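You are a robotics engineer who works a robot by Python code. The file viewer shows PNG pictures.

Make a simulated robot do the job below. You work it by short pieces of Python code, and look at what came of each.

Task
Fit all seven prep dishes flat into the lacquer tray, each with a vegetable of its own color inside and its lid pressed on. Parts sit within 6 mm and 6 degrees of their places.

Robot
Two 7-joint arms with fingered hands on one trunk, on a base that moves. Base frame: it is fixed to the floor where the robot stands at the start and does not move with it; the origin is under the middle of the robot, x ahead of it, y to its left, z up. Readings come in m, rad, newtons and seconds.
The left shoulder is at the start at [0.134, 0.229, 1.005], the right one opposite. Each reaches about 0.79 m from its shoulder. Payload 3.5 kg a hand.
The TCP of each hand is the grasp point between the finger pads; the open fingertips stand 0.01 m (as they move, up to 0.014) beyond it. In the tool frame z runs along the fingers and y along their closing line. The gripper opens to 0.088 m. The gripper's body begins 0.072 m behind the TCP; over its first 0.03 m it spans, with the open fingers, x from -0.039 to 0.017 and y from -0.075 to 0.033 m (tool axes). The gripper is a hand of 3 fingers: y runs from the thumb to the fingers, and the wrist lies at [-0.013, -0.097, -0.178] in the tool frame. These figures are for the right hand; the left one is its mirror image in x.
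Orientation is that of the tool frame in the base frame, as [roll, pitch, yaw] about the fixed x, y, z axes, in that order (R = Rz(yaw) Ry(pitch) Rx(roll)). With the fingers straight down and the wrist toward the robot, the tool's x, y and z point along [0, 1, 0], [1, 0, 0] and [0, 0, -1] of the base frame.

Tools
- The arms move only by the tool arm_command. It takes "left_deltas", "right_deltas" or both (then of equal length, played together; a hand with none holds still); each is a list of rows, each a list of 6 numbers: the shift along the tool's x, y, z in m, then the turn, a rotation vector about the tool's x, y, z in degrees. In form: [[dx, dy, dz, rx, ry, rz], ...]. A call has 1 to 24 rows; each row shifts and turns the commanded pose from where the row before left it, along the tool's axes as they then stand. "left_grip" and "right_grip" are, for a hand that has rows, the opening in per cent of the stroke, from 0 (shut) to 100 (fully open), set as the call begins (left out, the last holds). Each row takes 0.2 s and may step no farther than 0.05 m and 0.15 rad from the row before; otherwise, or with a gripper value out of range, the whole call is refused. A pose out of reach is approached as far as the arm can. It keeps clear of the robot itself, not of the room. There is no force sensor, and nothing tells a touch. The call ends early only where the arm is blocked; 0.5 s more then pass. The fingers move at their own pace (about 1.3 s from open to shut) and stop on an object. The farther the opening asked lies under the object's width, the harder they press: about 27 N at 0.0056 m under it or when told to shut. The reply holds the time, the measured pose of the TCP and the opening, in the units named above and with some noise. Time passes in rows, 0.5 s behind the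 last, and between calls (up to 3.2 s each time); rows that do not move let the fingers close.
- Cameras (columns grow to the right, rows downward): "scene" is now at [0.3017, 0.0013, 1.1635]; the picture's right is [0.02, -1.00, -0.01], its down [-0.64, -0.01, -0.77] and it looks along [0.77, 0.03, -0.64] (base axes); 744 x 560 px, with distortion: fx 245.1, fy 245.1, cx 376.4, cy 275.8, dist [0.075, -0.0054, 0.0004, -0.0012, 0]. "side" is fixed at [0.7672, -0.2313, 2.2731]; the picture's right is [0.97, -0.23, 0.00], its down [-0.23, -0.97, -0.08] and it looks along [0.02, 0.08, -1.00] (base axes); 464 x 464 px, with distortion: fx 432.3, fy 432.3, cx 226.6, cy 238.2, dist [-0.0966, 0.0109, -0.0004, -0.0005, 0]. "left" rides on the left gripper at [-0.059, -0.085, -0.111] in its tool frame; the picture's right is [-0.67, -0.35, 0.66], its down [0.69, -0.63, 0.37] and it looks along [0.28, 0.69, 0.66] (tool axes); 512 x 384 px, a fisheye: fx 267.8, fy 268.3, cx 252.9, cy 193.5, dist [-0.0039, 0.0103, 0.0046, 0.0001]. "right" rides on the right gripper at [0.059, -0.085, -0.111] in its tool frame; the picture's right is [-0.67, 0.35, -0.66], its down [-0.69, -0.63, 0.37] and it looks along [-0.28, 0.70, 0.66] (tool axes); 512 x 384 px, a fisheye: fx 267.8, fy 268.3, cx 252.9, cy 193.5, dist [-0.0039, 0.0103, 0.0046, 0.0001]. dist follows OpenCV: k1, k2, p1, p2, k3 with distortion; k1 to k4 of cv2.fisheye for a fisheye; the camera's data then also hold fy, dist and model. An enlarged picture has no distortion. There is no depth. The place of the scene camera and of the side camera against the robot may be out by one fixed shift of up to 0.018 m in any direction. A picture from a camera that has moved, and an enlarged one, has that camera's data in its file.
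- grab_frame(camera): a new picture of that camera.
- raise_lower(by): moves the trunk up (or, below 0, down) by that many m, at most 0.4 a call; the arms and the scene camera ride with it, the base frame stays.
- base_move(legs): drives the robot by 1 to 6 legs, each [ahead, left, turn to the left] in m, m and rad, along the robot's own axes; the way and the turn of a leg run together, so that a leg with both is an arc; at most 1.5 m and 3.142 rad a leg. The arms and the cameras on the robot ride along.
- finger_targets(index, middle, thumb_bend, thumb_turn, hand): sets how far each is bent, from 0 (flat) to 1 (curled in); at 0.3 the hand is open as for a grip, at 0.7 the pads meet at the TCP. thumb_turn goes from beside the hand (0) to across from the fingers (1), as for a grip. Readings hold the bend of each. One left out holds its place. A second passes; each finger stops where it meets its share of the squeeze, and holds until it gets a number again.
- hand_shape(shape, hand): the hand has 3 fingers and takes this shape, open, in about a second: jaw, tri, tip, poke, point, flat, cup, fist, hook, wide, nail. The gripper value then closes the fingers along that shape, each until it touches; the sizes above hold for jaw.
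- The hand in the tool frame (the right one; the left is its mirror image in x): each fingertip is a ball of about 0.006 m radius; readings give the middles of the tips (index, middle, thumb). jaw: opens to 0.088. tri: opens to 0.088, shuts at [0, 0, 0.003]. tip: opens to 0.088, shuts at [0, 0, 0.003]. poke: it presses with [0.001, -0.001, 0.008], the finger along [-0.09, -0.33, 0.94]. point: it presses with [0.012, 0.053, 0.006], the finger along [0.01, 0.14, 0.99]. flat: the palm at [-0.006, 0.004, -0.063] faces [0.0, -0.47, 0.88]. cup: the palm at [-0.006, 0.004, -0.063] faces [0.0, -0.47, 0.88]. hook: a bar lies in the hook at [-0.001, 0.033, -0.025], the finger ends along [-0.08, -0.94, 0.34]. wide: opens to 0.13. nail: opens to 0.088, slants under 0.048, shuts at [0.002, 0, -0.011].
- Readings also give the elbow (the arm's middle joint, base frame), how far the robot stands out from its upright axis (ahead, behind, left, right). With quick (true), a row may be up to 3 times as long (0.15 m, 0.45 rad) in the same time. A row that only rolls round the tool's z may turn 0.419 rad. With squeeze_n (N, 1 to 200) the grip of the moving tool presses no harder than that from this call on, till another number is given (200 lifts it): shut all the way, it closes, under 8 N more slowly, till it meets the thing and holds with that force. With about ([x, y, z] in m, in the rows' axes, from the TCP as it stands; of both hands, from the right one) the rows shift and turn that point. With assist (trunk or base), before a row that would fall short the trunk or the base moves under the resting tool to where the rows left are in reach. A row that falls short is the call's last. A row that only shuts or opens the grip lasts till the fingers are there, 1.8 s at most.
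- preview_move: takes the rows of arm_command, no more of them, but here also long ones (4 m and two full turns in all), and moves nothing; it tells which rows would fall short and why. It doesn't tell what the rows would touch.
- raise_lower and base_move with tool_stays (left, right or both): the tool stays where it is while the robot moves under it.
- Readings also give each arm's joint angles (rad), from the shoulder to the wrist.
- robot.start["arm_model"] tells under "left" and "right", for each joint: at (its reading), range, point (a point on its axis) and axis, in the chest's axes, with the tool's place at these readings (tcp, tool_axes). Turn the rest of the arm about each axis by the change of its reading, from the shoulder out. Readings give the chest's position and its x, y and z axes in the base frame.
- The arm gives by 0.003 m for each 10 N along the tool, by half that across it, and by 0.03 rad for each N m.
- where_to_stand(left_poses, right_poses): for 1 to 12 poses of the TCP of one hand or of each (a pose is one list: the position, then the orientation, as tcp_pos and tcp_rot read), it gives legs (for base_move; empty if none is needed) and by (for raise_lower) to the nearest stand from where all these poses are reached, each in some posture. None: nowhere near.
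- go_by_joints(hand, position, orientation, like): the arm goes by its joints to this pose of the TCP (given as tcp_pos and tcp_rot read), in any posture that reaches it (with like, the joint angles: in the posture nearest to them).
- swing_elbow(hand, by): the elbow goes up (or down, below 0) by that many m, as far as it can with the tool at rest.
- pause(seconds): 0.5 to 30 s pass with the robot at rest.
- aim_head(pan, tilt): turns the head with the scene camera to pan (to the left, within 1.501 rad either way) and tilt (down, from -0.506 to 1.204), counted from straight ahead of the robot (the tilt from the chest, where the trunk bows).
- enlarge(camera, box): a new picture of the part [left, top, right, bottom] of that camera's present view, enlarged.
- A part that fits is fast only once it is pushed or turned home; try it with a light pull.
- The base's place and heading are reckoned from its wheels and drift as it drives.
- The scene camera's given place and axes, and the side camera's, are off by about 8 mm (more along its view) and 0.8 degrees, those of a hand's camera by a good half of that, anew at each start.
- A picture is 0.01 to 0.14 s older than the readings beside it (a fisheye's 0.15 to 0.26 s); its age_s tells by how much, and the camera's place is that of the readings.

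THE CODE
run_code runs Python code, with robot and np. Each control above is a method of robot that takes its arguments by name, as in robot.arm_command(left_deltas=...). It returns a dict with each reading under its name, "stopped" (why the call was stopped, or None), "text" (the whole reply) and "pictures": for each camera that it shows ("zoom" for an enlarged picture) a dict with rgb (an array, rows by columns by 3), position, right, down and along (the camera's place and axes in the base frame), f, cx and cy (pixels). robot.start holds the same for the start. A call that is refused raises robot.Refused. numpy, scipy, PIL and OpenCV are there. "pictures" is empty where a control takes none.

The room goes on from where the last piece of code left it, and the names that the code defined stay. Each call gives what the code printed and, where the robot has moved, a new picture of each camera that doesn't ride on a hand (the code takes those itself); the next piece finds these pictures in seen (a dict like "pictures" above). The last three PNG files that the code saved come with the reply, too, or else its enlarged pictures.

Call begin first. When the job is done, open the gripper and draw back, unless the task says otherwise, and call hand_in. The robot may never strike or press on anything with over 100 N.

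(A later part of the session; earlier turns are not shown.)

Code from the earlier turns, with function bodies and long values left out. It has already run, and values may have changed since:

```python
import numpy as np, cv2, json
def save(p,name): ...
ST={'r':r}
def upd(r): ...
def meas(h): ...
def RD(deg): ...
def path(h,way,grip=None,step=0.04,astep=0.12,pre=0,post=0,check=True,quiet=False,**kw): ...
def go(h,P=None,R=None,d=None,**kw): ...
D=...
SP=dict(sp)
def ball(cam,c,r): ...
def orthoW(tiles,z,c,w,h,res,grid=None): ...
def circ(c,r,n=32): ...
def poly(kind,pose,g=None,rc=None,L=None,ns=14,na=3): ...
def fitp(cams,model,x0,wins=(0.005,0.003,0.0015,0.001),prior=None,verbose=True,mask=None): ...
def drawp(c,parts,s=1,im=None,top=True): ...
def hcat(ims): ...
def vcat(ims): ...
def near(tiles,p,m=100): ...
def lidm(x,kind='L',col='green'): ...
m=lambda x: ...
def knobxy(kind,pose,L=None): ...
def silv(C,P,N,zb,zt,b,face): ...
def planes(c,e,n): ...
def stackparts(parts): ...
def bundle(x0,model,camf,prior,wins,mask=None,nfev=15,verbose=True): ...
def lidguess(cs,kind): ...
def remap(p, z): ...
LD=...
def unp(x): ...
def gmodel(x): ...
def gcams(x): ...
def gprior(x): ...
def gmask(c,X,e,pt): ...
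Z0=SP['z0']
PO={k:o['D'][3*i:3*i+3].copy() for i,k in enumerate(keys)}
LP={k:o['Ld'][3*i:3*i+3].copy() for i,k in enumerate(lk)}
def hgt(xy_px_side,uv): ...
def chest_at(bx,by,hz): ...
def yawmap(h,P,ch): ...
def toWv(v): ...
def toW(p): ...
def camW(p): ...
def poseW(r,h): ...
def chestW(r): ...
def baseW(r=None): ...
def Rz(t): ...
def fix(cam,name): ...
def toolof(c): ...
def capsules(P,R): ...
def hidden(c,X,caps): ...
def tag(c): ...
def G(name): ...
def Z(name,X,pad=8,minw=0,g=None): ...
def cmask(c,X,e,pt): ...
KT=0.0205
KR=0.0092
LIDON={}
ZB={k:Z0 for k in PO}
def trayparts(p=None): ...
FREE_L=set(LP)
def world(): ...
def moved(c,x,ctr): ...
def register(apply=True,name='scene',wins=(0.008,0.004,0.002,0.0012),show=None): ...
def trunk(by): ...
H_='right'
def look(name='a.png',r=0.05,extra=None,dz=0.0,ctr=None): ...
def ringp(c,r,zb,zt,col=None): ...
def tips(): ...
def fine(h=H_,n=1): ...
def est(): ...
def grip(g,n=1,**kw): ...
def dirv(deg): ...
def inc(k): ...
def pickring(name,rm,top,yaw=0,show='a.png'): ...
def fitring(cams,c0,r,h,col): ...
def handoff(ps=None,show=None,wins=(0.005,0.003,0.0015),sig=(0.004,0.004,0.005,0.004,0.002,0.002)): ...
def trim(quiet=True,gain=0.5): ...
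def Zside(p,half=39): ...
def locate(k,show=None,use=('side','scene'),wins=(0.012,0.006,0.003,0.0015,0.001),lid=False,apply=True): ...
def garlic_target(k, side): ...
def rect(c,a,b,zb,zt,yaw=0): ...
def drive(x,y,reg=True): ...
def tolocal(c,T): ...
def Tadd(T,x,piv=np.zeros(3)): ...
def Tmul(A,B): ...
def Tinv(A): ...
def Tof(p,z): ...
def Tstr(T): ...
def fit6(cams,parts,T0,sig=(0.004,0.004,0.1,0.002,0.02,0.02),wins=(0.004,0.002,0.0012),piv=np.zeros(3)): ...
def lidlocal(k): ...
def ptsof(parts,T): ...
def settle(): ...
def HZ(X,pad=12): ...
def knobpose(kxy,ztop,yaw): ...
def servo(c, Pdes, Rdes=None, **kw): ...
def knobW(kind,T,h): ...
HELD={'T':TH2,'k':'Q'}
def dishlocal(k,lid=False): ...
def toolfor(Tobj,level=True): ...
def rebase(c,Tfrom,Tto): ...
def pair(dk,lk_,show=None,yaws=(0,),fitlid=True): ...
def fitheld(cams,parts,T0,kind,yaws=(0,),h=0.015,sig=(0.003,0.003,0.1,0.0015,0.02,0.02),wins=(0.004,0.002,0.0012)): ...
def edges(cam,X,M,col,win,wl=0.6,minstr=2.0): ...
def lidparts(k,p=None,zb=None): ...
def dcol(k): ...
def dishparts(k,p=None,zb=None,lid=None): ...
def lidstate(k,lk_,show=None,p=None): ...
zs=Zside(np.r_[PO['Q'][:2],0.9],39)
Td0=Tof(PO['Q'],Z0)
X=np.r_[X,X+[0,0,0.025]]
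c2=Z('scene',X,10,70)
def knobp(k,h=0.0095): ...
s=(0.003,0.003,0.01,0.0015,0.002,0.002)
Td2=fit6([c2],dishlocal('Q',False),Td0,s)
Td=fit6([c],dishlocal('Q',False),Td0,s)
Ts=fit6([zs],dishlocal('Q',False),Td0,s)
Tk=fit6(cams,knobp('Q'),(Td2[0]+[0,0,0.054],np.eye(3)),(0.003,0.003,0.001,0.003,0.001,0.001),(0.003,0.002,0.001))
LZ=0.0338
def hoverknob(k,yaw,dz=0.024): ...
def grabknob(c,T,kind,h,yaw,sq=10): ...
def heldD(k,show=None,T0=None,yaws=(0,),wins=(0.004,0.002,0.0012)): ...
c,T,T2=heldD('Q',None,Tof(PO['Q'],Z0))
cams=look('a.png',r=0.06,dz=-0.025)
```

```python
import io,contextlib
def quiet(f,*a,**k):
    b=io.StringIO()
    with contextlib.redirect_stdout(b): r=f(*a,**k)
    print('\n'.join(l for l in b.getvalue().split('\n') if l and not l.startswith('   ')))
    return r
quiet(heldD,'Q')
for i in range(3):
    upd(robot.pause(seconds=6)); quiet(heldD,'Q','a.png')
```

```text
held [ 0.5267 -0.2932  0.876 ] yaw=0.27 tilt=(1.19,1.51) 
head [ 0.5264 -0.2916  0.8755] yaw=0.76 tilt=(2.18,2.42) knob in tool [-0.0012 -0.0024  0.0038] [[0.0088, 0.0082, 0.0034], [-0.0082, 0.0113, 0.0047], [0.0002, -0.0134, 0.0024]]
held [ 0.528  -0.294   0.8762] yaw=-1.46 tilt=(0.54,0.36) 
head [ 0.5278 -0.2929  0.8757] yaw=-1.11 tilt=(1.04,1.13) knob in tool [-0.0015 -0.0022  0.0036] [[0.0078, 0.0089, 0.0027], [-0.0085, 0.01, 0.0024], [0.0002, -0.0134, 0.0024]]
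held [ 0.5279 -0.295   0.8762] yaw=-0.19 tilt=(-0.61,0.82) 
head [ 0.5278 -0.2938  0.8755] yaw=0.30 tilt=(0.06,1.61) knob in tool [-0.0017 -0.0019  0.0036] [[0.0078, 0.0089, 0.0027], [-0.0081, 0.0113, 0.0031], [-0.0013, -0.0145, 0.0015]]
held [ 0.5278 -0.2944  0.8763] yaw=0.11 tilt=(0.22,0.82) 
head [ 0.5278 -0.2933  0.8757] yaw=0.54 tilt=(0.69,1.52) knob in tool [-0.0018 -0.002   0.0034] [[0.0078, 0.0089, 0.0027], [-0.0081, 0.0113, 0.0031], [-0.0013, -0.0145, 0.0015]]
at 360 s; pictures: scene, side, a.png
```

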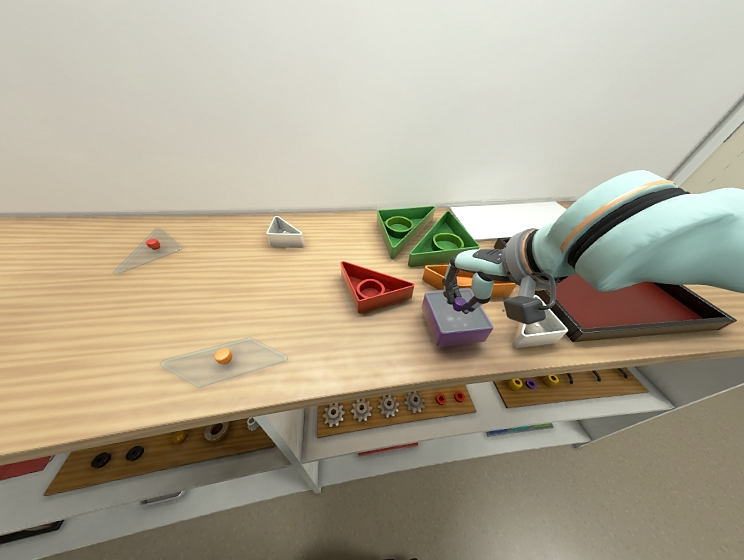

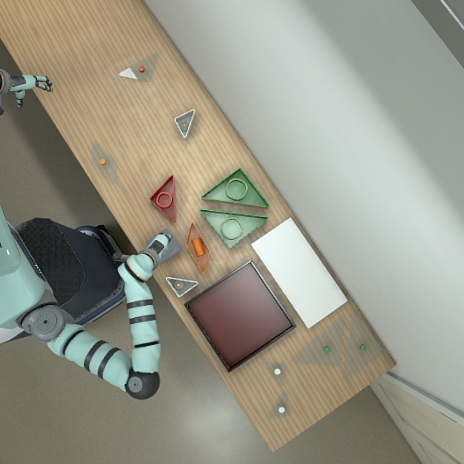

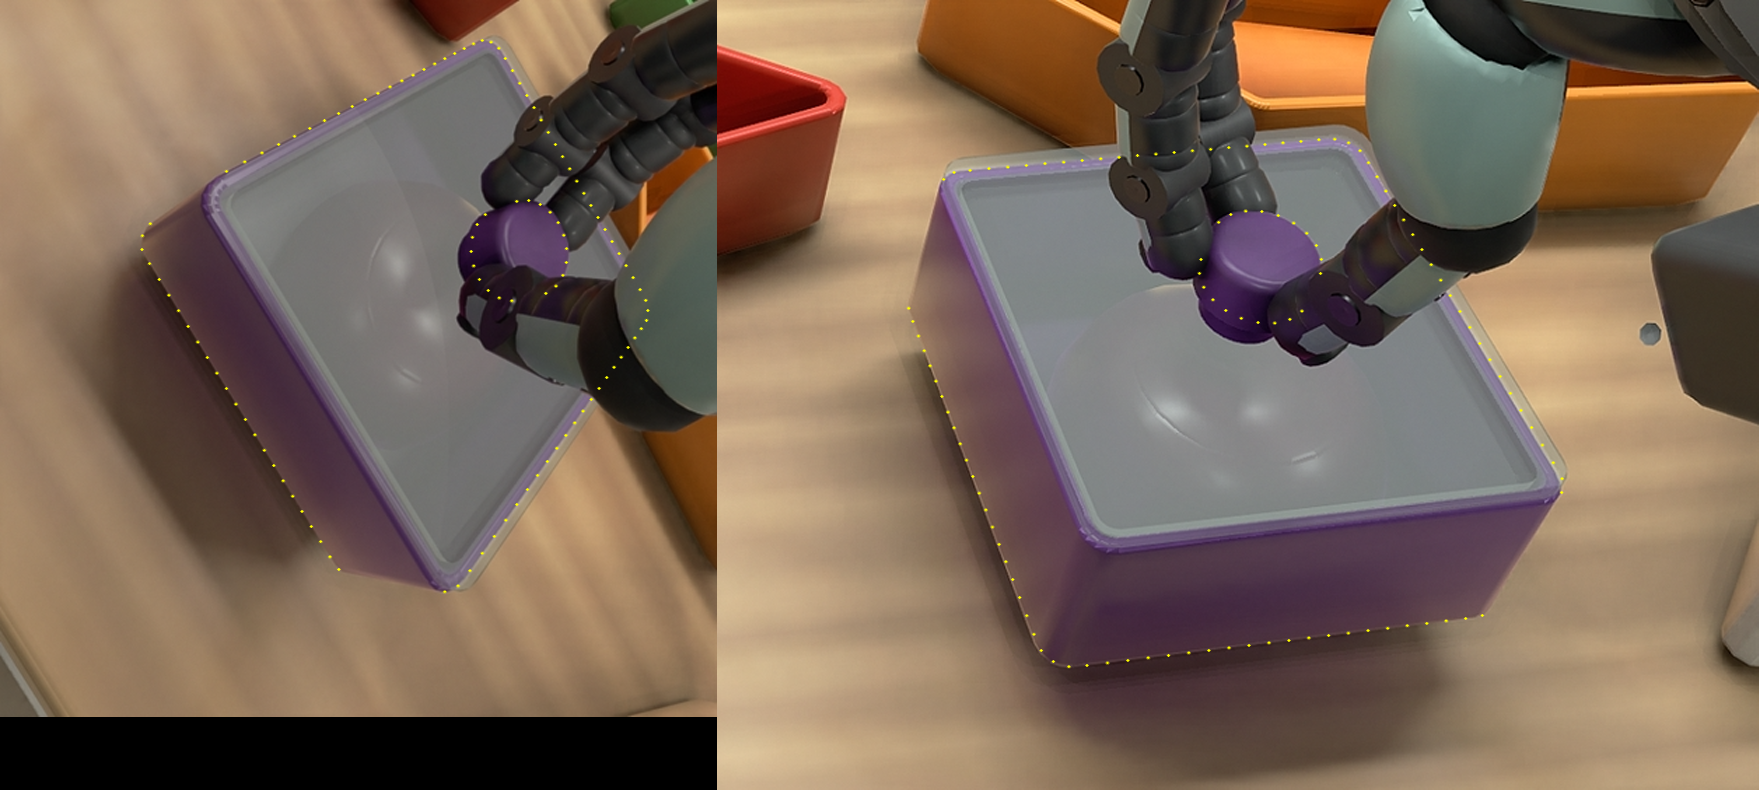

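```python
go(H_,d=[0,0,-0.012],step=0.003); grip(30,3); settle()
grip(13,4,squeeze_n=200); settle()
quiet(heldD,'Q',None,Tof(PO['Q'],Z0))
go(H_,d=[0,0,0.005],step=0.002); settle()
for i in range(5):
    quiet(heldD,'Q'); print(ST['r']['right_gripper_width']); upd(robot.pause(seconds=3))
```

```text
right t=361.0 P=[ 0.5319 -0.2929  0.9159] yaw=20.2 tilt=0.2 err=[ 1.4 -1.3  0.2] w=0.0127 q=[ 1.64  1.52 -1.25  2.33  1.55 -1.23  1.33] elb=[ 0.3  -0.59  1.12]
grip 30 w 0.0279 tips [[0.0076, 0.0191, 0.0028], [-0.0071, 0.0185, 0.0035], [0.0002, -0.0202, 0.0019]]
grip 13 w 0.0152 tips [[0.0071, 0.0094, 0.004], [-0.0085, 0.0124, 0.0029], [0.0003, -0.014, 0.0022]]
held [ 0.5301 -0.2945  0.8642] yaw=-0.03 tilt=(0.00,-0.07) 
head [ 0.5301 -0.2933  0.8631] yaw=0.56 tilt=(0.66,0.36) knob in tool [-0.0018 -0.0013  0.0029] [[0.0071, 0.0095, 0.0028], [-0.0075, 0.0121, 0.003], [0.0002, -0.0134, 0.0017]]
right t=366.8 P=[ 0.5314 -0.2934  0.9214] yaw=20.2 tilt=0.1 err=[ 0.9 -1.8  0.7] w=0.0126 q=[ 1.65  1.52 -1.24  2.33  1.57 -1.24  1.33] elb=[ 0.3  -0.59  1.12]
held [ 0.5307 -0.2926  0.8672] yaw=-0.94 tilt=(0.23,-0.41) 
head [ 0.5301 -0.2915  0.8671] yaw=0.72 tilt=(1.46,0.30) knob in tool [-0.0014 -0.0014  0.0035] [[0.0072, 0.0101, 0.0029], [-0.0083, 0.0118, 0.0033], [0.0012, -0.0134, 0.0018]]
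0.0138
held [ 0.5309 -0.2924  0.8667] yaw=0.44 tilt=(0.73,-0.79) 
head [ 0.5305 -0.293   0.8664] yaw=1.83 tilt=(0.23,-0.53) knob in tool [-0.0016 -0.0017  0.004 ] [[0.0072, 0.0101, 0.0029], [-0.0072, 0.0111, 0.0024], [-0.0001, -0.0139, 0.0023]]
0.012
held [ 0.5312 -0.2928  0.8649] yaw=2.97 tilt=(0.40,-1.76) 
head [ 0.5303 -0.2929  0.8646] yaw=3.11 tilt=(0.55,-0.90) knob in tool [-0.0015 -0.0022  0.0059] [[0.0084, 0.0102, 0.0031], [-0.0065, 0.0114, 0.0039], [-0.0006, -0.0154, 0.0031]]
0.0112
held [ 0.5304 -0.2936  0.8637] yaw=2.68 tilt=(-0.19,-0.27) 
head [ 0.5299 -0.2931  0.8636] yaw=3.00 tilt=(0.36,0.06) knob in tool [-0.0019 -0.0018  0.007 ] [[0.0078, 0.0103, 0.004], [-0.0084, 0.0122, 0.0041], [-0.0006, -0.0154, 0.0031]]
0.0097
held [ 0.5299 -0.2936  0.8634] yaw=2.88 tilt=(-0.23,-0.16) 
head [ 0.5298 -0.2934  0.8631] yaw=2.91 tilt=(-0.08,0.11) knob in tool [-0.0017 -0.0022  0.0076] [[0.0073, 0.0106, 0.0028], [-0.0076, 0.0123, 0.0037], [-0.0006, -0.0154, 0.0031]]
0.0118
at 384 s; pictures: scene, side, 805_zoom.png, 809_zoom.png, 811_zoom.png
```

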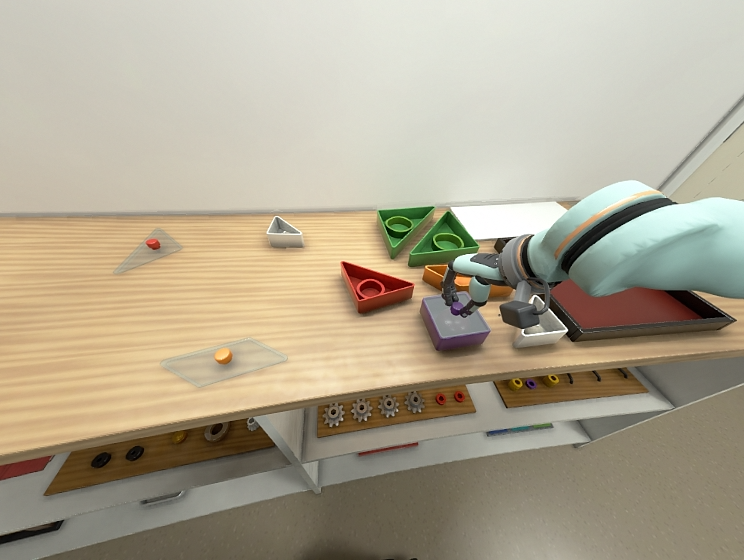

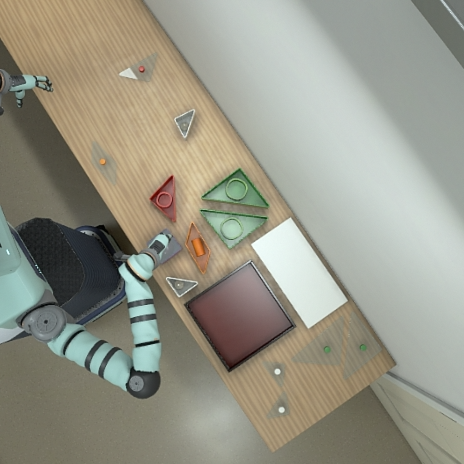

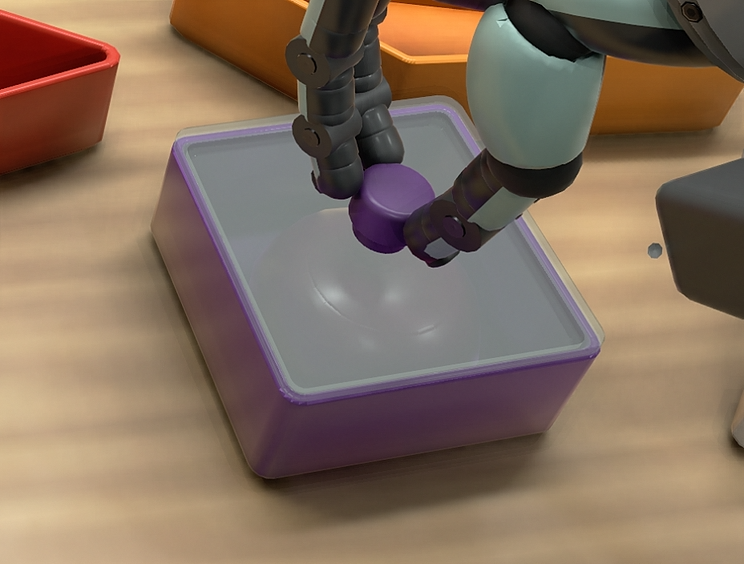

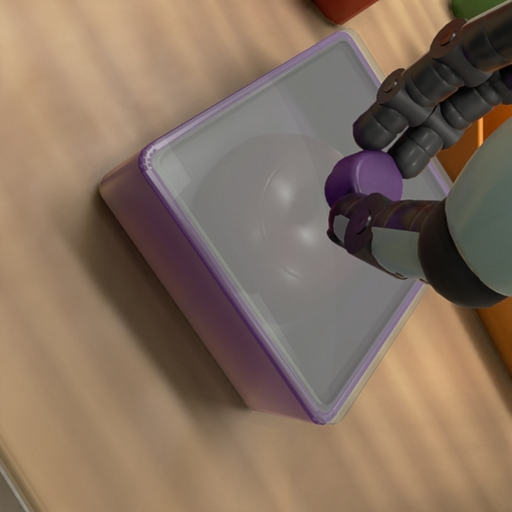

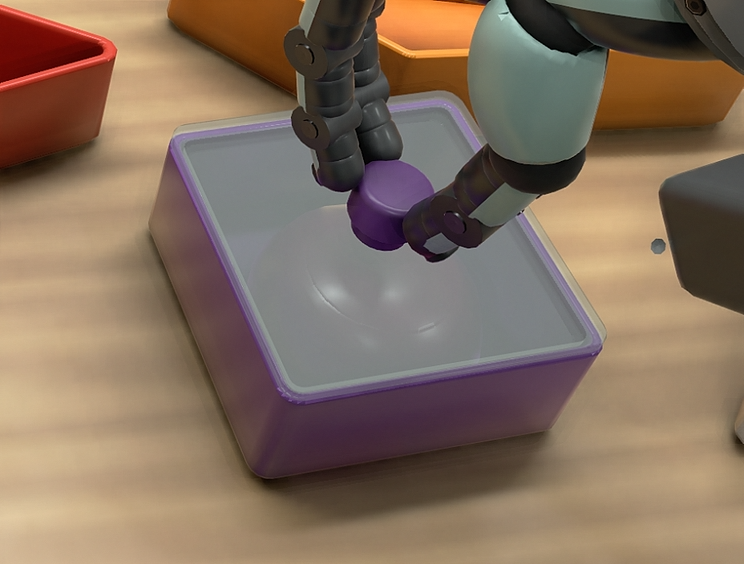

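```python
grip(35,3); settle()
PO['Q']=np.r_[0.5299,-0.2935,np.radians(2.9)]
T0=Tof(PO['Q'],Z0); c=HZ(ptsof(dishlocal('Q',True),T0)); T=fit6([c],dishlocal('Q',True),T0,sig=(0.003,0.003,0.01,0.0015,0.002,0.002))
kt=knobW('Q',T,LZ+KT); servo(c,knobpose(kt[:2],kt[2]-0.004,20),step=0.004)
grip(0,3,squeeze_n=12); settle()
quiet(heldD,'Q',None,Tof(PO['Q'],Z0))
go(H_,d=[0,0,0.008],step=0.002); settle()
for i in range(6):
    quiet(heldD,'Q','a.png'); upd(robot.pause(seconds=3))
```

```text
grip 35 w 0.0304 tips [[0.0067, 0.021, 0.0028], [-0.007, 0.0222, 0.0025], [0.0, -0.0223, 0.0037]]
   fit6 d= [-1.6  0.1 -0.8  0.6  0.1  0. ] sd [0.4 0.1 4.7 0.4 1.9 1.9] n=50 med=0.05
right t=387.4 P=[ 0.5314 -0.2931  0.9136] yaw=20.2 tilt=0.2 err=[ 0.4 -0.6  1.5] w=0.0304 q=[ 1.63  1.52 -1.25  2.33  1.53 -1.23  1.33] elb=[ 0.3  -0.59  1.12]
grip 0 w 0.0119 tips [[0.0084, 0.0103, 0.0027], [-0.0078, 0.0117, 0.0029], [0.0, -0.0114, 0.002]]
held [ 0.5294 -0.2933  0.8637] yaw=1.57 tilt=(0.27,0.29) 
head [ 0.5304 -0.293   0.8635] yaw=1.87 tilt=(0.27,0.41) knob in tool [-0.0012 -0.0008 -0.0009] [[0.0071, 0.0114, 0.0024], [-0.007, 0.0118, 0.0036], [-0.0003, -0.0132, 0.0021]]
right t=390.9 P=[ 0.5301 -0.2937  0.9215] yaw=20.2 tilt=0.1 err=[-0.9 -1.2  1.4] w=0.0125 q=[ 1.65  1.53 -1.24  2.33  1.57 -1.24  1.32] elb=[ 0.3  -0.59  1.13]
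held [ 0.5293 -0.2949  0.8723] yaw=2.05 tilt=(-0.24,1.39) 
head [ 0.5302 -0.2936  0.8714] yaw=2.47 tilt=(-0.03,1.59) knob in tool [-0.0015 -0.0001 -0.0005] [[0.0071, 0.0114, 0.0024], [-0.0088, 0.0119, 0.004], [-0.0006, -0.0123, 0.0016]]
held [ 0.5293 -0.295   0.8723] yaw=2.35 tilt=(-0.50,0.78) 
head [ 0.5302 -0.2936  0.8713] yaw=2.63 tilt=(0.04,1.51) knob in tool [-0.0012 -0.0005 -0.0005] [[0.0071, 0.0114, 0.0024], [-0.0069, 0.0118, 0.0035], [-0.0006, -0.0123, 0.0016]]
held [ 0.5291 -0.2952  0.8726] yaw=3.20 tilt=(0.23,1.02) 
head [ 0.5301 -0.2939  0.8715] yaw=3.50 tilt=(0.37,1.28) knob in tool [-0.002  -0.0008 -0.0007] [[0.0065, 0.0099, 0.0036], [-0.0069, 0.0118, 0.0035], [-0.0006, -0.0136, 0.0016]]
held [ 0.5291 -0.2952  0.8725] yaw=3.19 tilt=(0.25,1.03) 
head [ 0.5302 -0.294   0.8714] yaw=3.47 tilt=(0.36,1.32) knob in tool [-0.002  -0.0008 -0.0007] [[0.0065, 0.0099, 0.0036], [-0.0069, 0.0118, 0.0035], [-0.0006, -0.0136, 0.0016]]
held [ 0.5292 -0.2953  0.8725] yaw=3.11 tilt=(0.19,0.99) 
head [ 0.5304 -0.294   0.8716] yaw=2.59 tilt=(0.05,0.67) knob in tool [-0.002  -0.0007 -0.0007] [[0.0065, 0.0099, 0.0036], [-0.0069, 0.0118, 0.0035], [-0.0006, -0.0136, 0.0016]]
held [ 0.5292 -0.2949  0.8726] yaw=3.61 tilt=(0.18,0.39) 
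head [ 0.5304 -0.2938  0.8714] yaw=3.95 tilt=(0.21,0.55) knob in tool [-0.0016 -0.0011 -0.0008] [[0.0065, 0.0099, 0.0036], [-0.0067, 0.0119, 0.0022], [-0.0006, -0.0136, 0.0016]]
at 410 s; pictures: scene, side, a.png
```

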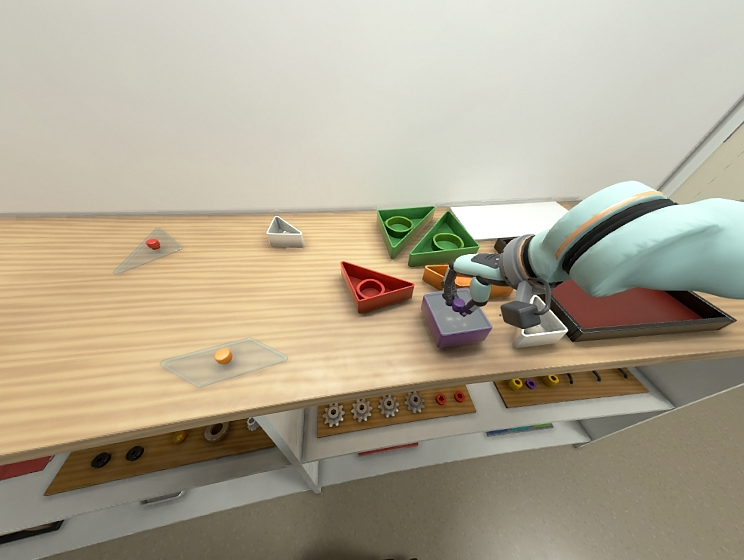

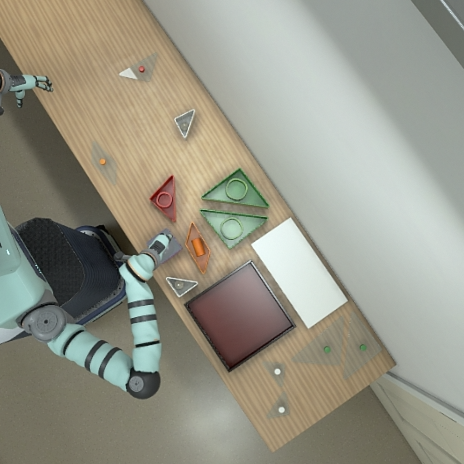

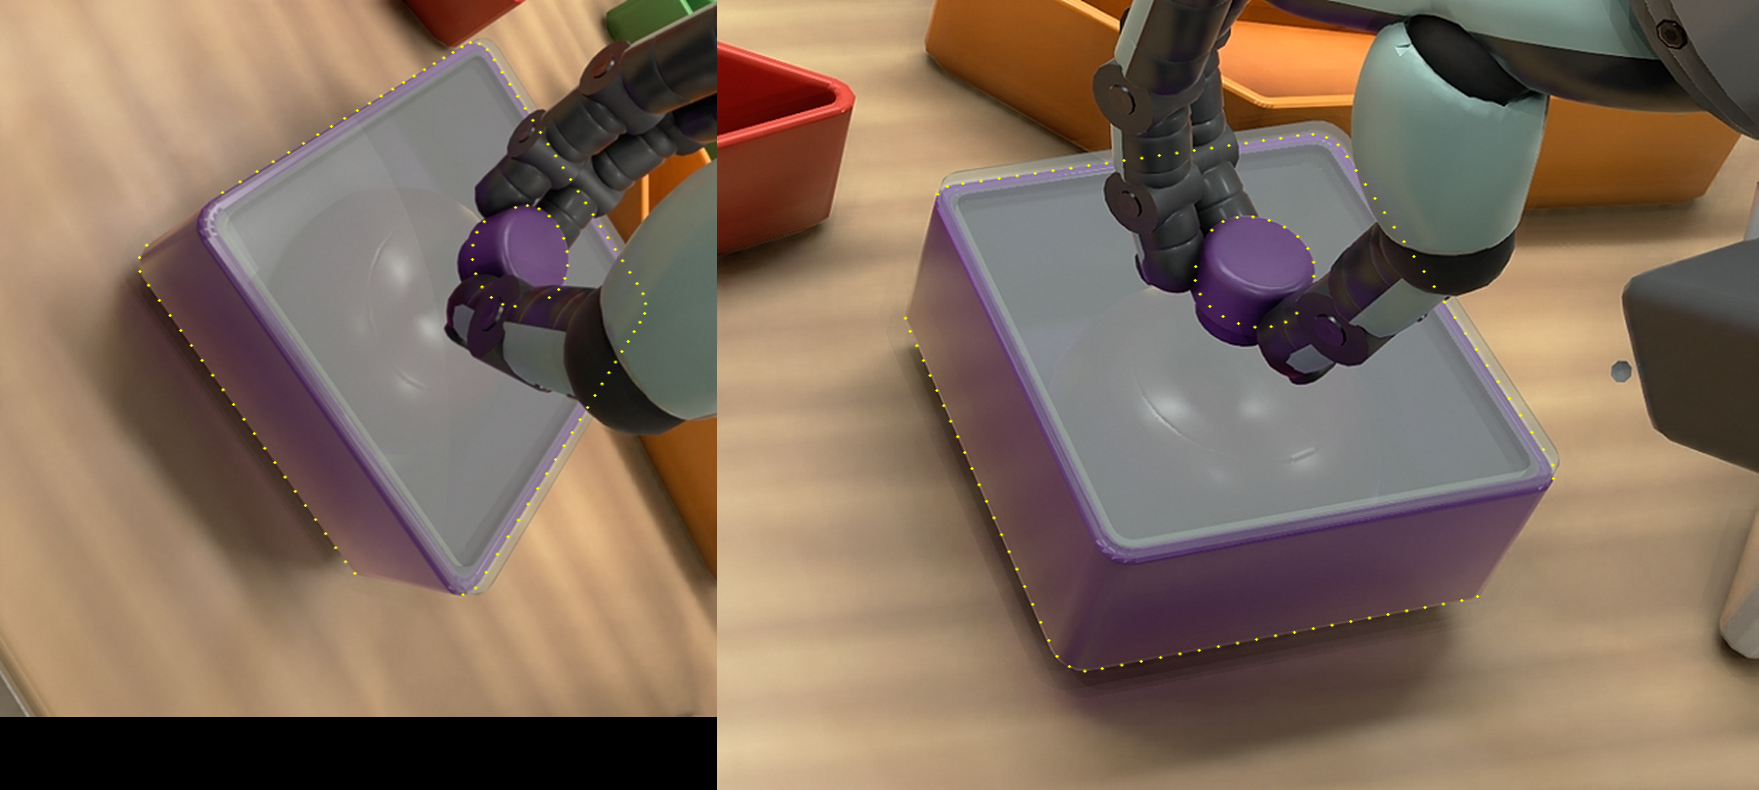

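```python
go(H_,d=[0,0,-0.0085],step=0.003); grip(40,3); go(H_,d=[0,0,0.06],step=0.012)
KX=np.array([-0.0015,-0.0012,0.0]); DEEP=0.003
def picklid(k,yaw,show='a.png',sq=10):
    kind=LD[k][0]; kq=knobxy(kind,LP[k]); P0=knobpose(kq,Z0+KT,yaw)
    path(H_,[(np.r_[P0[:2],0.965],yaw),(P0+[0,0,0.022],yaw)],grip=42,quiet=True); trim(); settle()
    T0=Tof(LP[k],Z0); ps=lidlocal(k); c=HZ(ptsof(ps,T0))
    T=fit6([c],ps,T0,sig=(0.004,0.004,0.01,0.002,0.002,0.002),wins=(0.005,0.003,0.0012)); print('lid seen',Tstr(T),'n=%d med=%.2f'%ST['fitq'])
    assert np.linalg.norm(T[0]-T0[0])<0.007
    kt=knobW(kind,T,KT); servo(c,knobpose(kt[:2],kt[2]-DEEP,yaw),step=0.008)
    grip(0,3,squeeze_n=sq); FREE_L.discard(k)
    go(H_,d=[0,0,0.016],step=0.008,quiet=True); go(H_,d=[0,0,0.04],step=0.02,quiet=True); settle()
    P0=knobpose(kq,Z0+KT-DEEP,yaw); HELD['T']=Tmul(Tinv((P0,RD(yaw))),T0); HELD['k']=k
    return heldL(k,show,yaws=(-3,0,3))
def heldL(k,show=None,yaws=(0,)):
    kind=LD[k][0]; ps=lidlocal(k); g=G(H_); Tg=Tmul(toolof(g),HELD['T']); X=ptsof(ps,Tg); c=HZ(X); c2=Z('scene',X,14,70)
    T=fitheld([c],ps,Tg,kind,yaws,sig=(0.002,0.002,0.1,0.001,0.03,0.03)); q=ST['fitq']
    T2=fitheld([c2],ps,T,kind,sig=(0.002,0.002,0.05,0.002,0.03,0.03),wins=(0.003,0.0015))
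    HELD['T']=Tmul(Tinv(toolof(c)),T)
    print('held',Tstr(T),'n=%d med=%.2f'%q,'\nhead',Tstr(T2),'knob top in tool',knobW(kind,HELD['T'],KT).round(4))
    if show: save(hcat([drawp(tolocal(c,T),ps,1.4),drawp(tolocal(c2,T2),ps,1.4)]),show)
    return c,T
go(H_,[0.52,-0.15,0.975],20,quiet=True)
drive(0.04,0.18)
quiet(locate,'O',lid=True,wins=(0.004,0.002,0.001))
quiet(picklid,'O',35)
```

```text
right t=410.5 P=[ 0.5305 -0.2937  0.9139] yaw=20.2 tilt=0.2 err=[-0.5 -1.2  2.3] w=0.0112 q=[ 1.63  1.52 -1.25  2.33  1.53 -1.23  1.33] elb=[ 0.31 -0.59  1.12]
grip 40 w 0.0348 tips [[0.0069, 0.0235, 0.0024], [-0.0067, 0.0229, 0.0032], [-0.0012, -0.0249, 0.0034]]
right t=413.6 P=[ 0.5297 -0.2925  0.972 ] yaw=20.2 tilt=0.2 err=[-1.3 -0.   0.4] w=0.0346 q=[ 1.78  1.55 -1.22  2.29  1.77 -1.32  1.28] elb=[ 0.3  -0.59  1.15]
register scene d(mm,mrad)= [-1.5  1.4 -3.5 -0.2  0.7  1.2] n=650 med=0.32
base [ 0.0373  0.1747 -0.0106]
locate O [0.5145 0.055 ] 101.07 deg moved [-0.1 -0.1] 0.21 n=190 med=0.18
lid seen [0.5135 0.054  0.8653] yaw=100.65 tilt=(0.00,-0.02) n=86 med=0.09
right t=421.9 P=[0.515  0.057  0.8809] yaw=34.8 tilt=0.3 err=[1.5 3.5 0.5] w=0.0361 q=[ 1.56  1.26 -1.23  2.28  1.44 -1.22  1.24] elb=[ 0.35 -0.28  1.08]
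grip 0 w 0.0129 tips [[0.0077, 0.0091, 0.0021], [-0.0067, 0.0114, 0.0036], [-0.0002, -0.0151, 0.002]]
held [0.5115 0.0534 0.9213] yaw=99.86 tilt=(0.26,0.56) n=65 med=0.07 
head [0.5116 0.0545 0.9224] yaw=100.16 tilt=(0.62,0.57) knob top in tool [-0.0033 -0.0025 -0.0052]
at 426 s; pictures: scene, side, a.png
```

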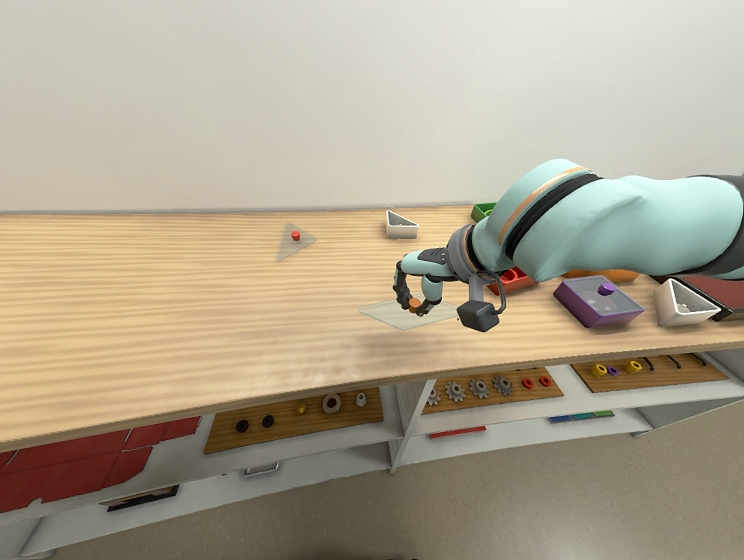

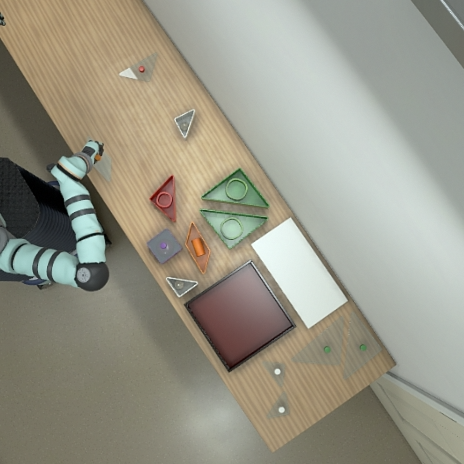

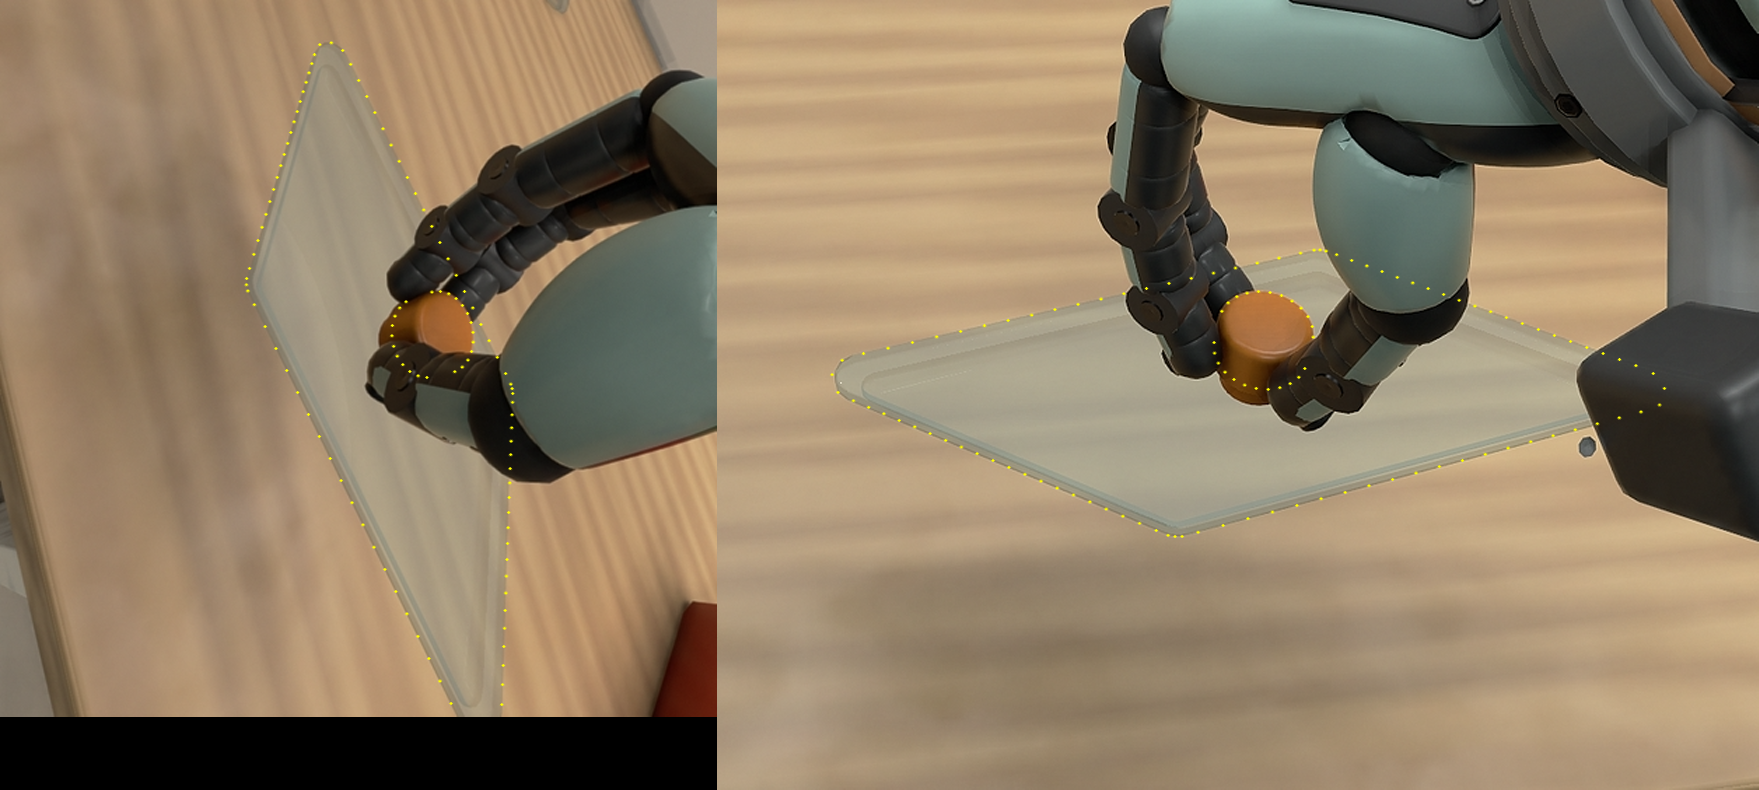

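```python
def pair(dk,lk_,show=None,yaws=(0,),fitlid=True):
    Td0=Tof(PO[dk],ZB[dk]); Tl0=Tmul(meas(H_),HELD['T']); dp=dishlocal(dk,False)
    X=np.r_[ptsof(dp,Td0),ptsof(lidlocal(lk_),Tl0)]
    c=HZ(X); c2=Z('scene',X,10,70); s=(0.002,0.002,0.004,0.0012,0.002,0.002)
    Td=fit6([c],dp,Td0,s); n1=ST['fitq']; Td2=fit6([c2],dp,Td0,s); n2=ST['fitq']; c2b=rebase(c2,Td2,Td)
    Tl=Tmul(toolof(c),HELD['T']); Tp=Tl
    if fitlid:
        Tl=fitheld([c,c2b],lidlocal(lk_),Tl,LD[lk_][0],yaws,sig=(0.0015,0.0015,0.05,0.0008,0.03,0.03),wins=(0.003,0.002,0.0012))
        HELD['T']=Tmul(Tinv(toolof(c)),Tl)
    print('dish',Tstr(Td),'n',n1[0],n2[0],'\n predicted',Tstr(Tmul(Tinv(Td),Tp)),'\n lid in dish',Tstr(Tmul(Tinv(Td),Tl)),'n=%d med=%.2f'%ST['fitq'])
    if show: save(hcat([drawp(tolocal(q,Tl),lidlocal(lk_),1.4,drawp(tolocal(q,Td),dp,1.4)) for q in (c,c2b)]),show)
    return c,Td,Tl
def lidover(dk,lk_,via=None):
    Tt=toolfor(Tof(PO[dk],Z0+SP['H']+0.016))
    way=(via or [])+[(np.r_[Tt[0][:2],0.975],Tt[1]),Tt]
    path(H_,way,step=0.03,astep=0.1); trim(); settle()
    c,Td,Tl=pair(dk,lk_,'a.png',yaws=(-2,0,2))
    Tt=toolfor((Td[0]+[0,0,SP['H']+0.008],Td[1])); servo(c,Tt[0],Tt[1],step=0.005); settle()
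    return pair(dk,lk_,'b.png')
go(H_,[0.54,0.0,0.975],25,quiet=True)
PO['Q']=np.r_[0.5295,-0.294,np.radians(3.3)]
drive(0.10,-0.16)
quiet(locate,'O',wins=(0.003,0.0015,0.001)); quiet(locate,'Q',wins=(0.003,0.0015,0.001))
c,Td,Tl=quiet(lidover,'O','O')
```

```text
register scene d(mm,mrad)= [ 0.1 -7.7 -4.1 -0.1 -0.5 -1.3] n=1535 med=0.48
base [ 0.1003 -0.1526 -0.0037]
locate O [ 0.6165 -0.3579] 86.31 deg moved [-0.1  0.3] 0.15 n=145 med=0.28
locate Q [ 0.5302 -0.2936] 2.72 deg moved [0.7 0.4] -0.58 n=87 med=0.11
right t=431.5 P=[ 0.6185 -0.3524  0.9296] yaw=21.6 tilt=0.8 err=[0.8 1.6 0.5] w=0.0111 q=[ 1.61  1.46 -1.18  2.18  1.62 -1.25  1.19] elb=[ 0.37 -0.64  1.11]
dish [ 0.6162 -0.3584  0.864 ] yaw=86.28 tilt=(0.01,-0.01) n 67 56 
 predicted [ 0.0022 -0.001   0.0496] yaw=0.22 tilt=(0.16,0.01) 
 lid in dish [ 0.0018 -0.0008  0.0501] yaw=1.44 tilt=(-0.10,0.50) n=129 med=0.16
right t=433.2 P=[ 0.6177 -0.3572  0.922 ] yaw=20.2 tilt=0.2 err=[ 0.8 -1.2  0.4] w=0.0119 q=[ 1.59  1.47 -1.19  2.19  1.59 -1.23  1.22] elb=[ 0.37 -0.64  1.11]
dish [ 0.6154 -0.359   0.8634] yaw=86.20 tilt=(0.02,-0.01) n 64 55 
 predicted [-0.0003  0.0002  0.0423] yaw=0.16 tilt=(0.05,-0.15) 
 lid in dish [-0.0005  0.0003  0.0426] yaw=-2.13 tilt=(-0.73,1.38) n=127 med=0.11
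at 434 s; pictures: scene, side, a.png, b.png
```

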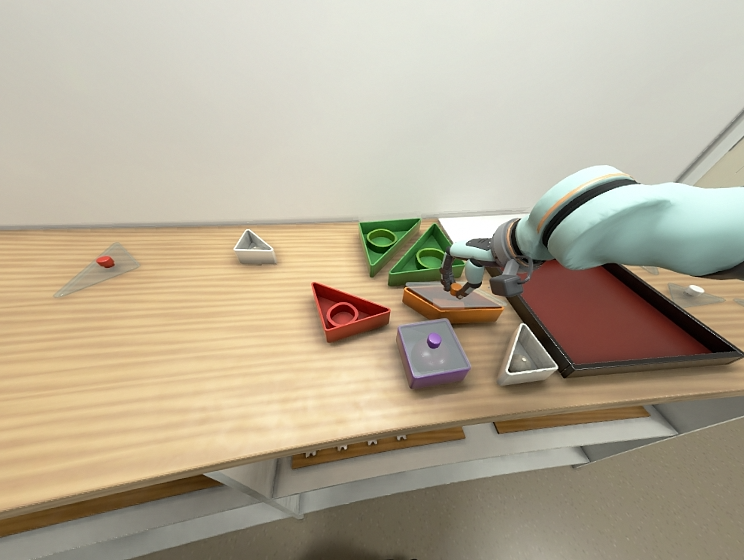

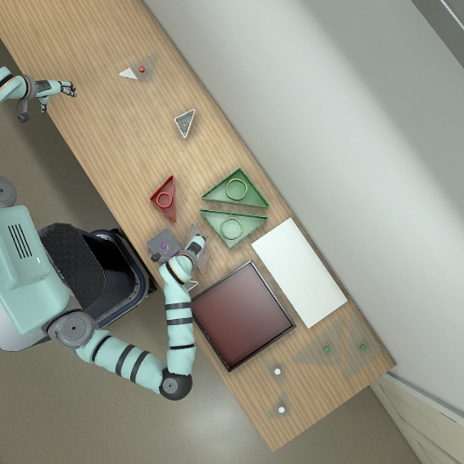

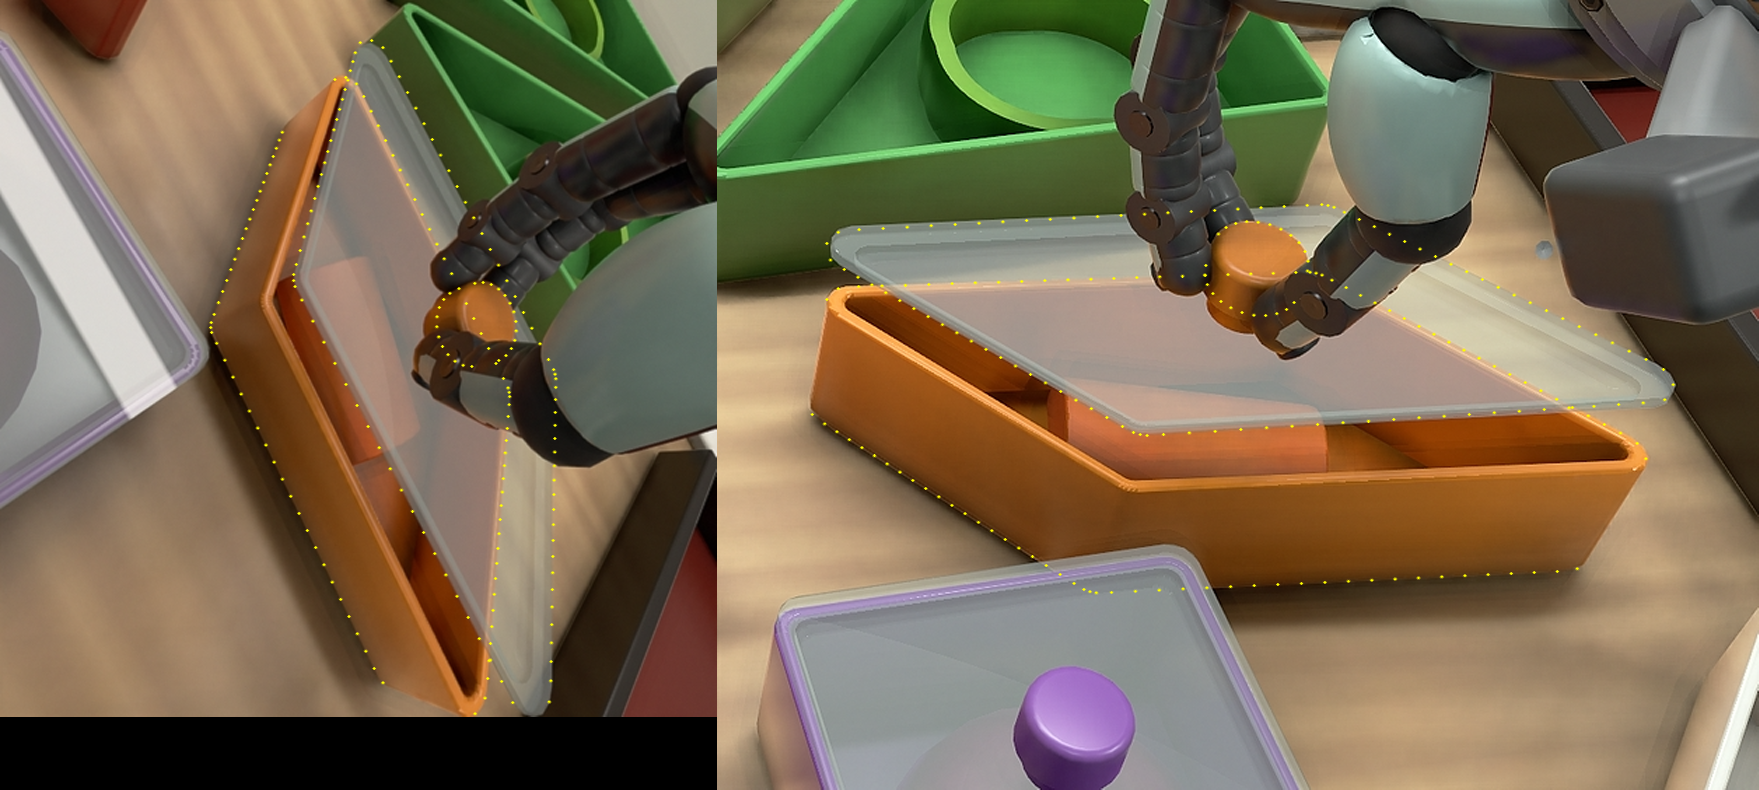

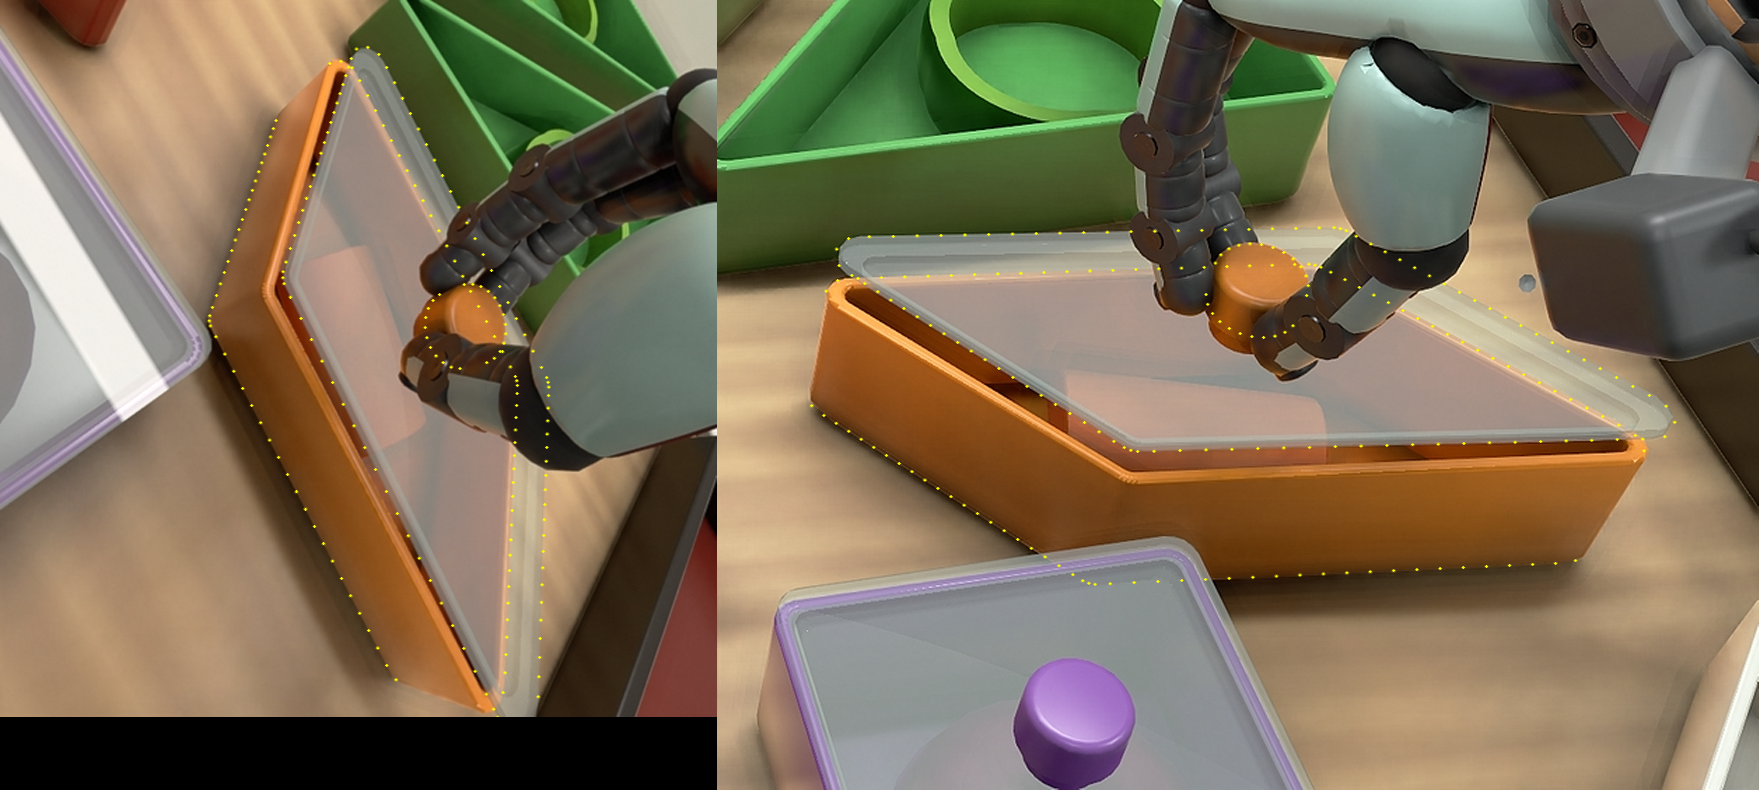

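```python
def series(parts,kind,n=8,dt=0.5,h=0.015):
    out=[]
    for i in range(n):
        r=upd(robot.pause(seconds=dt)); g=G(H_); Tg=Tmul(toolof(g),HELD['T']); c=HZ(ptsof(parts,Tg))
        with contextlib.redirect_stdout(io.StringIO()):
            T=fitheld([c],parts,Tg,kind,(0,),h=h,sig=(0.0015,0.0015,0.05,0.0008,0.03,0.03),wins=(0.003,0.0012))
        HELD['T']=Tmul(Tinv(toolof(c)),T)
        print(r['time_s'],Tstr(T),r['right_bend'],r['right_gripper_width'],ST['fitq'][0])
series(lidlocal('O'),'P',8)
r=upd(robot.finger_targets(index=0.75,middle=0.75,thumb_bend=0.75,hand=H_)); print(r['right_shape'],r['right_fingertips'])
series(lidlocal('O'),'P',10)
look('a.png',r=0.08)
```

```text
434.2 [ 0.6154 -0.3589  0.9057] yaw=86.53 tilt=(-1.18,0.49) [0.69, 0.65, 0.63, 1.0] 0.0114 59
434.7 [ 0.6154 -0.3592  0.9056] yaw=87.31 tilt=(-0.84,0.67) [0.69, 0.65, 0.63, 1.0] 0.0114 60
435.2 [ 0.6154 -0.3592  0.9055] yaw=87.14 tilt=(-1.05,0.60) [0.69, 0.65, 0.63, 1.0] 0.0114 61
435.8 [ 0.6153 -0.3588  0.9056] yaw=86.32 tilt=(-1.30,0.73) [0.69, 0.65, 0.63, 1.0] 0.0114 60
436.3 [ 0.6153 -0.3588  0.9056] yaw=86.23 tilt=(-1.38,0.76) [0.69, 0.65, 0.63, 1.0] 0.0114 59
436.8 [ 0.6153 -0.359   0.9057] yaw=86.44 tilt=(-1.13,0.80) [0.69, 0.65, 0.63, 1.0] 0.0114 60
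437.3 [ 0.6152 -0.359   0.9057] yaw=86.43 tilt=(-1.12,0.83) [0.69, 0.65, 0.63, 1.0] 0.0114 60
437.8 [ 0.6153 -0.359   0.9057] yaw=86.41 tilt=(-1.16,0.82) [0.69, 0.65, 0.63, 1.0] 0.0114 58
fingers [[0.0062, 0.0065, 0.0028], [-0.008, 0.0124, 0.0034], [-0.0011, -0.0153, 0.0033]]
439.3 [ 0.6157 -0.3593  0.9048] yaw=85.34 tilt=(2.71,-2.25) [0.7, 0.64, 0.67, 1.0] 0.0069 70
439.8 [ 0.6159 -0.3595  0.9045] yaw=85.68 tilt=(2.94,-2.59) [0.7, 0.64, 0.67, 1.0] 0.0067 68
440.3 [ 0.616  -0.3595  0.9045] yaw=85.70 tilt=(2.88,-2.73) [0.7, 0.64, 0.67, 1.0] 0.0067 67
440.8 [ 0.6161 -0.3596  0.9044] yaw=85.68 tilt=(2.85,-2.76) [0.7, 0.64, 0.67, 1.0] 0.0067 67
441.3 [ 0.6161 -0.3595  0.9044] yaw=85.69 tilt=(2.86,-2.78) [0.7, 0.64, 0.67, 1.0] 0.0067 67
441.8 [ 0.6161 -0.3596  0.9044] yaw=85.69 tilt=(2.84,-2.76) [0.7, 0.64, 0.67, 1.0] 0.0067 67
442.3 [ 0.6161 -0.3596  0.9044] yaw=85.71 tilt=(2.85,-2.76) [0.7, 0.64, 0.67, 1.0] 0.0067 67
442.8 [ 0.6161 -0.3596  0.9044] yaw=85.70 tilt=(2.86,-2.73) [0.7, 0.64, 0.67, 1.0] 0.0067 67
443.3 [ 0.6161 -0.3596  0.9044] yaw=85.70 tilt=(2.87,-2.70) [0.7, 0.64, 0.67, 1.0] 0.0067 67
443.9 [ 0.6161 -0.3596  0.9044] yaw=85.71 tilt=(2.87,-2.72) [0.7, 0.64, 0.67, 1.0] 0.0067 67
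at 444 s; pictures: scene, side, a.png
```

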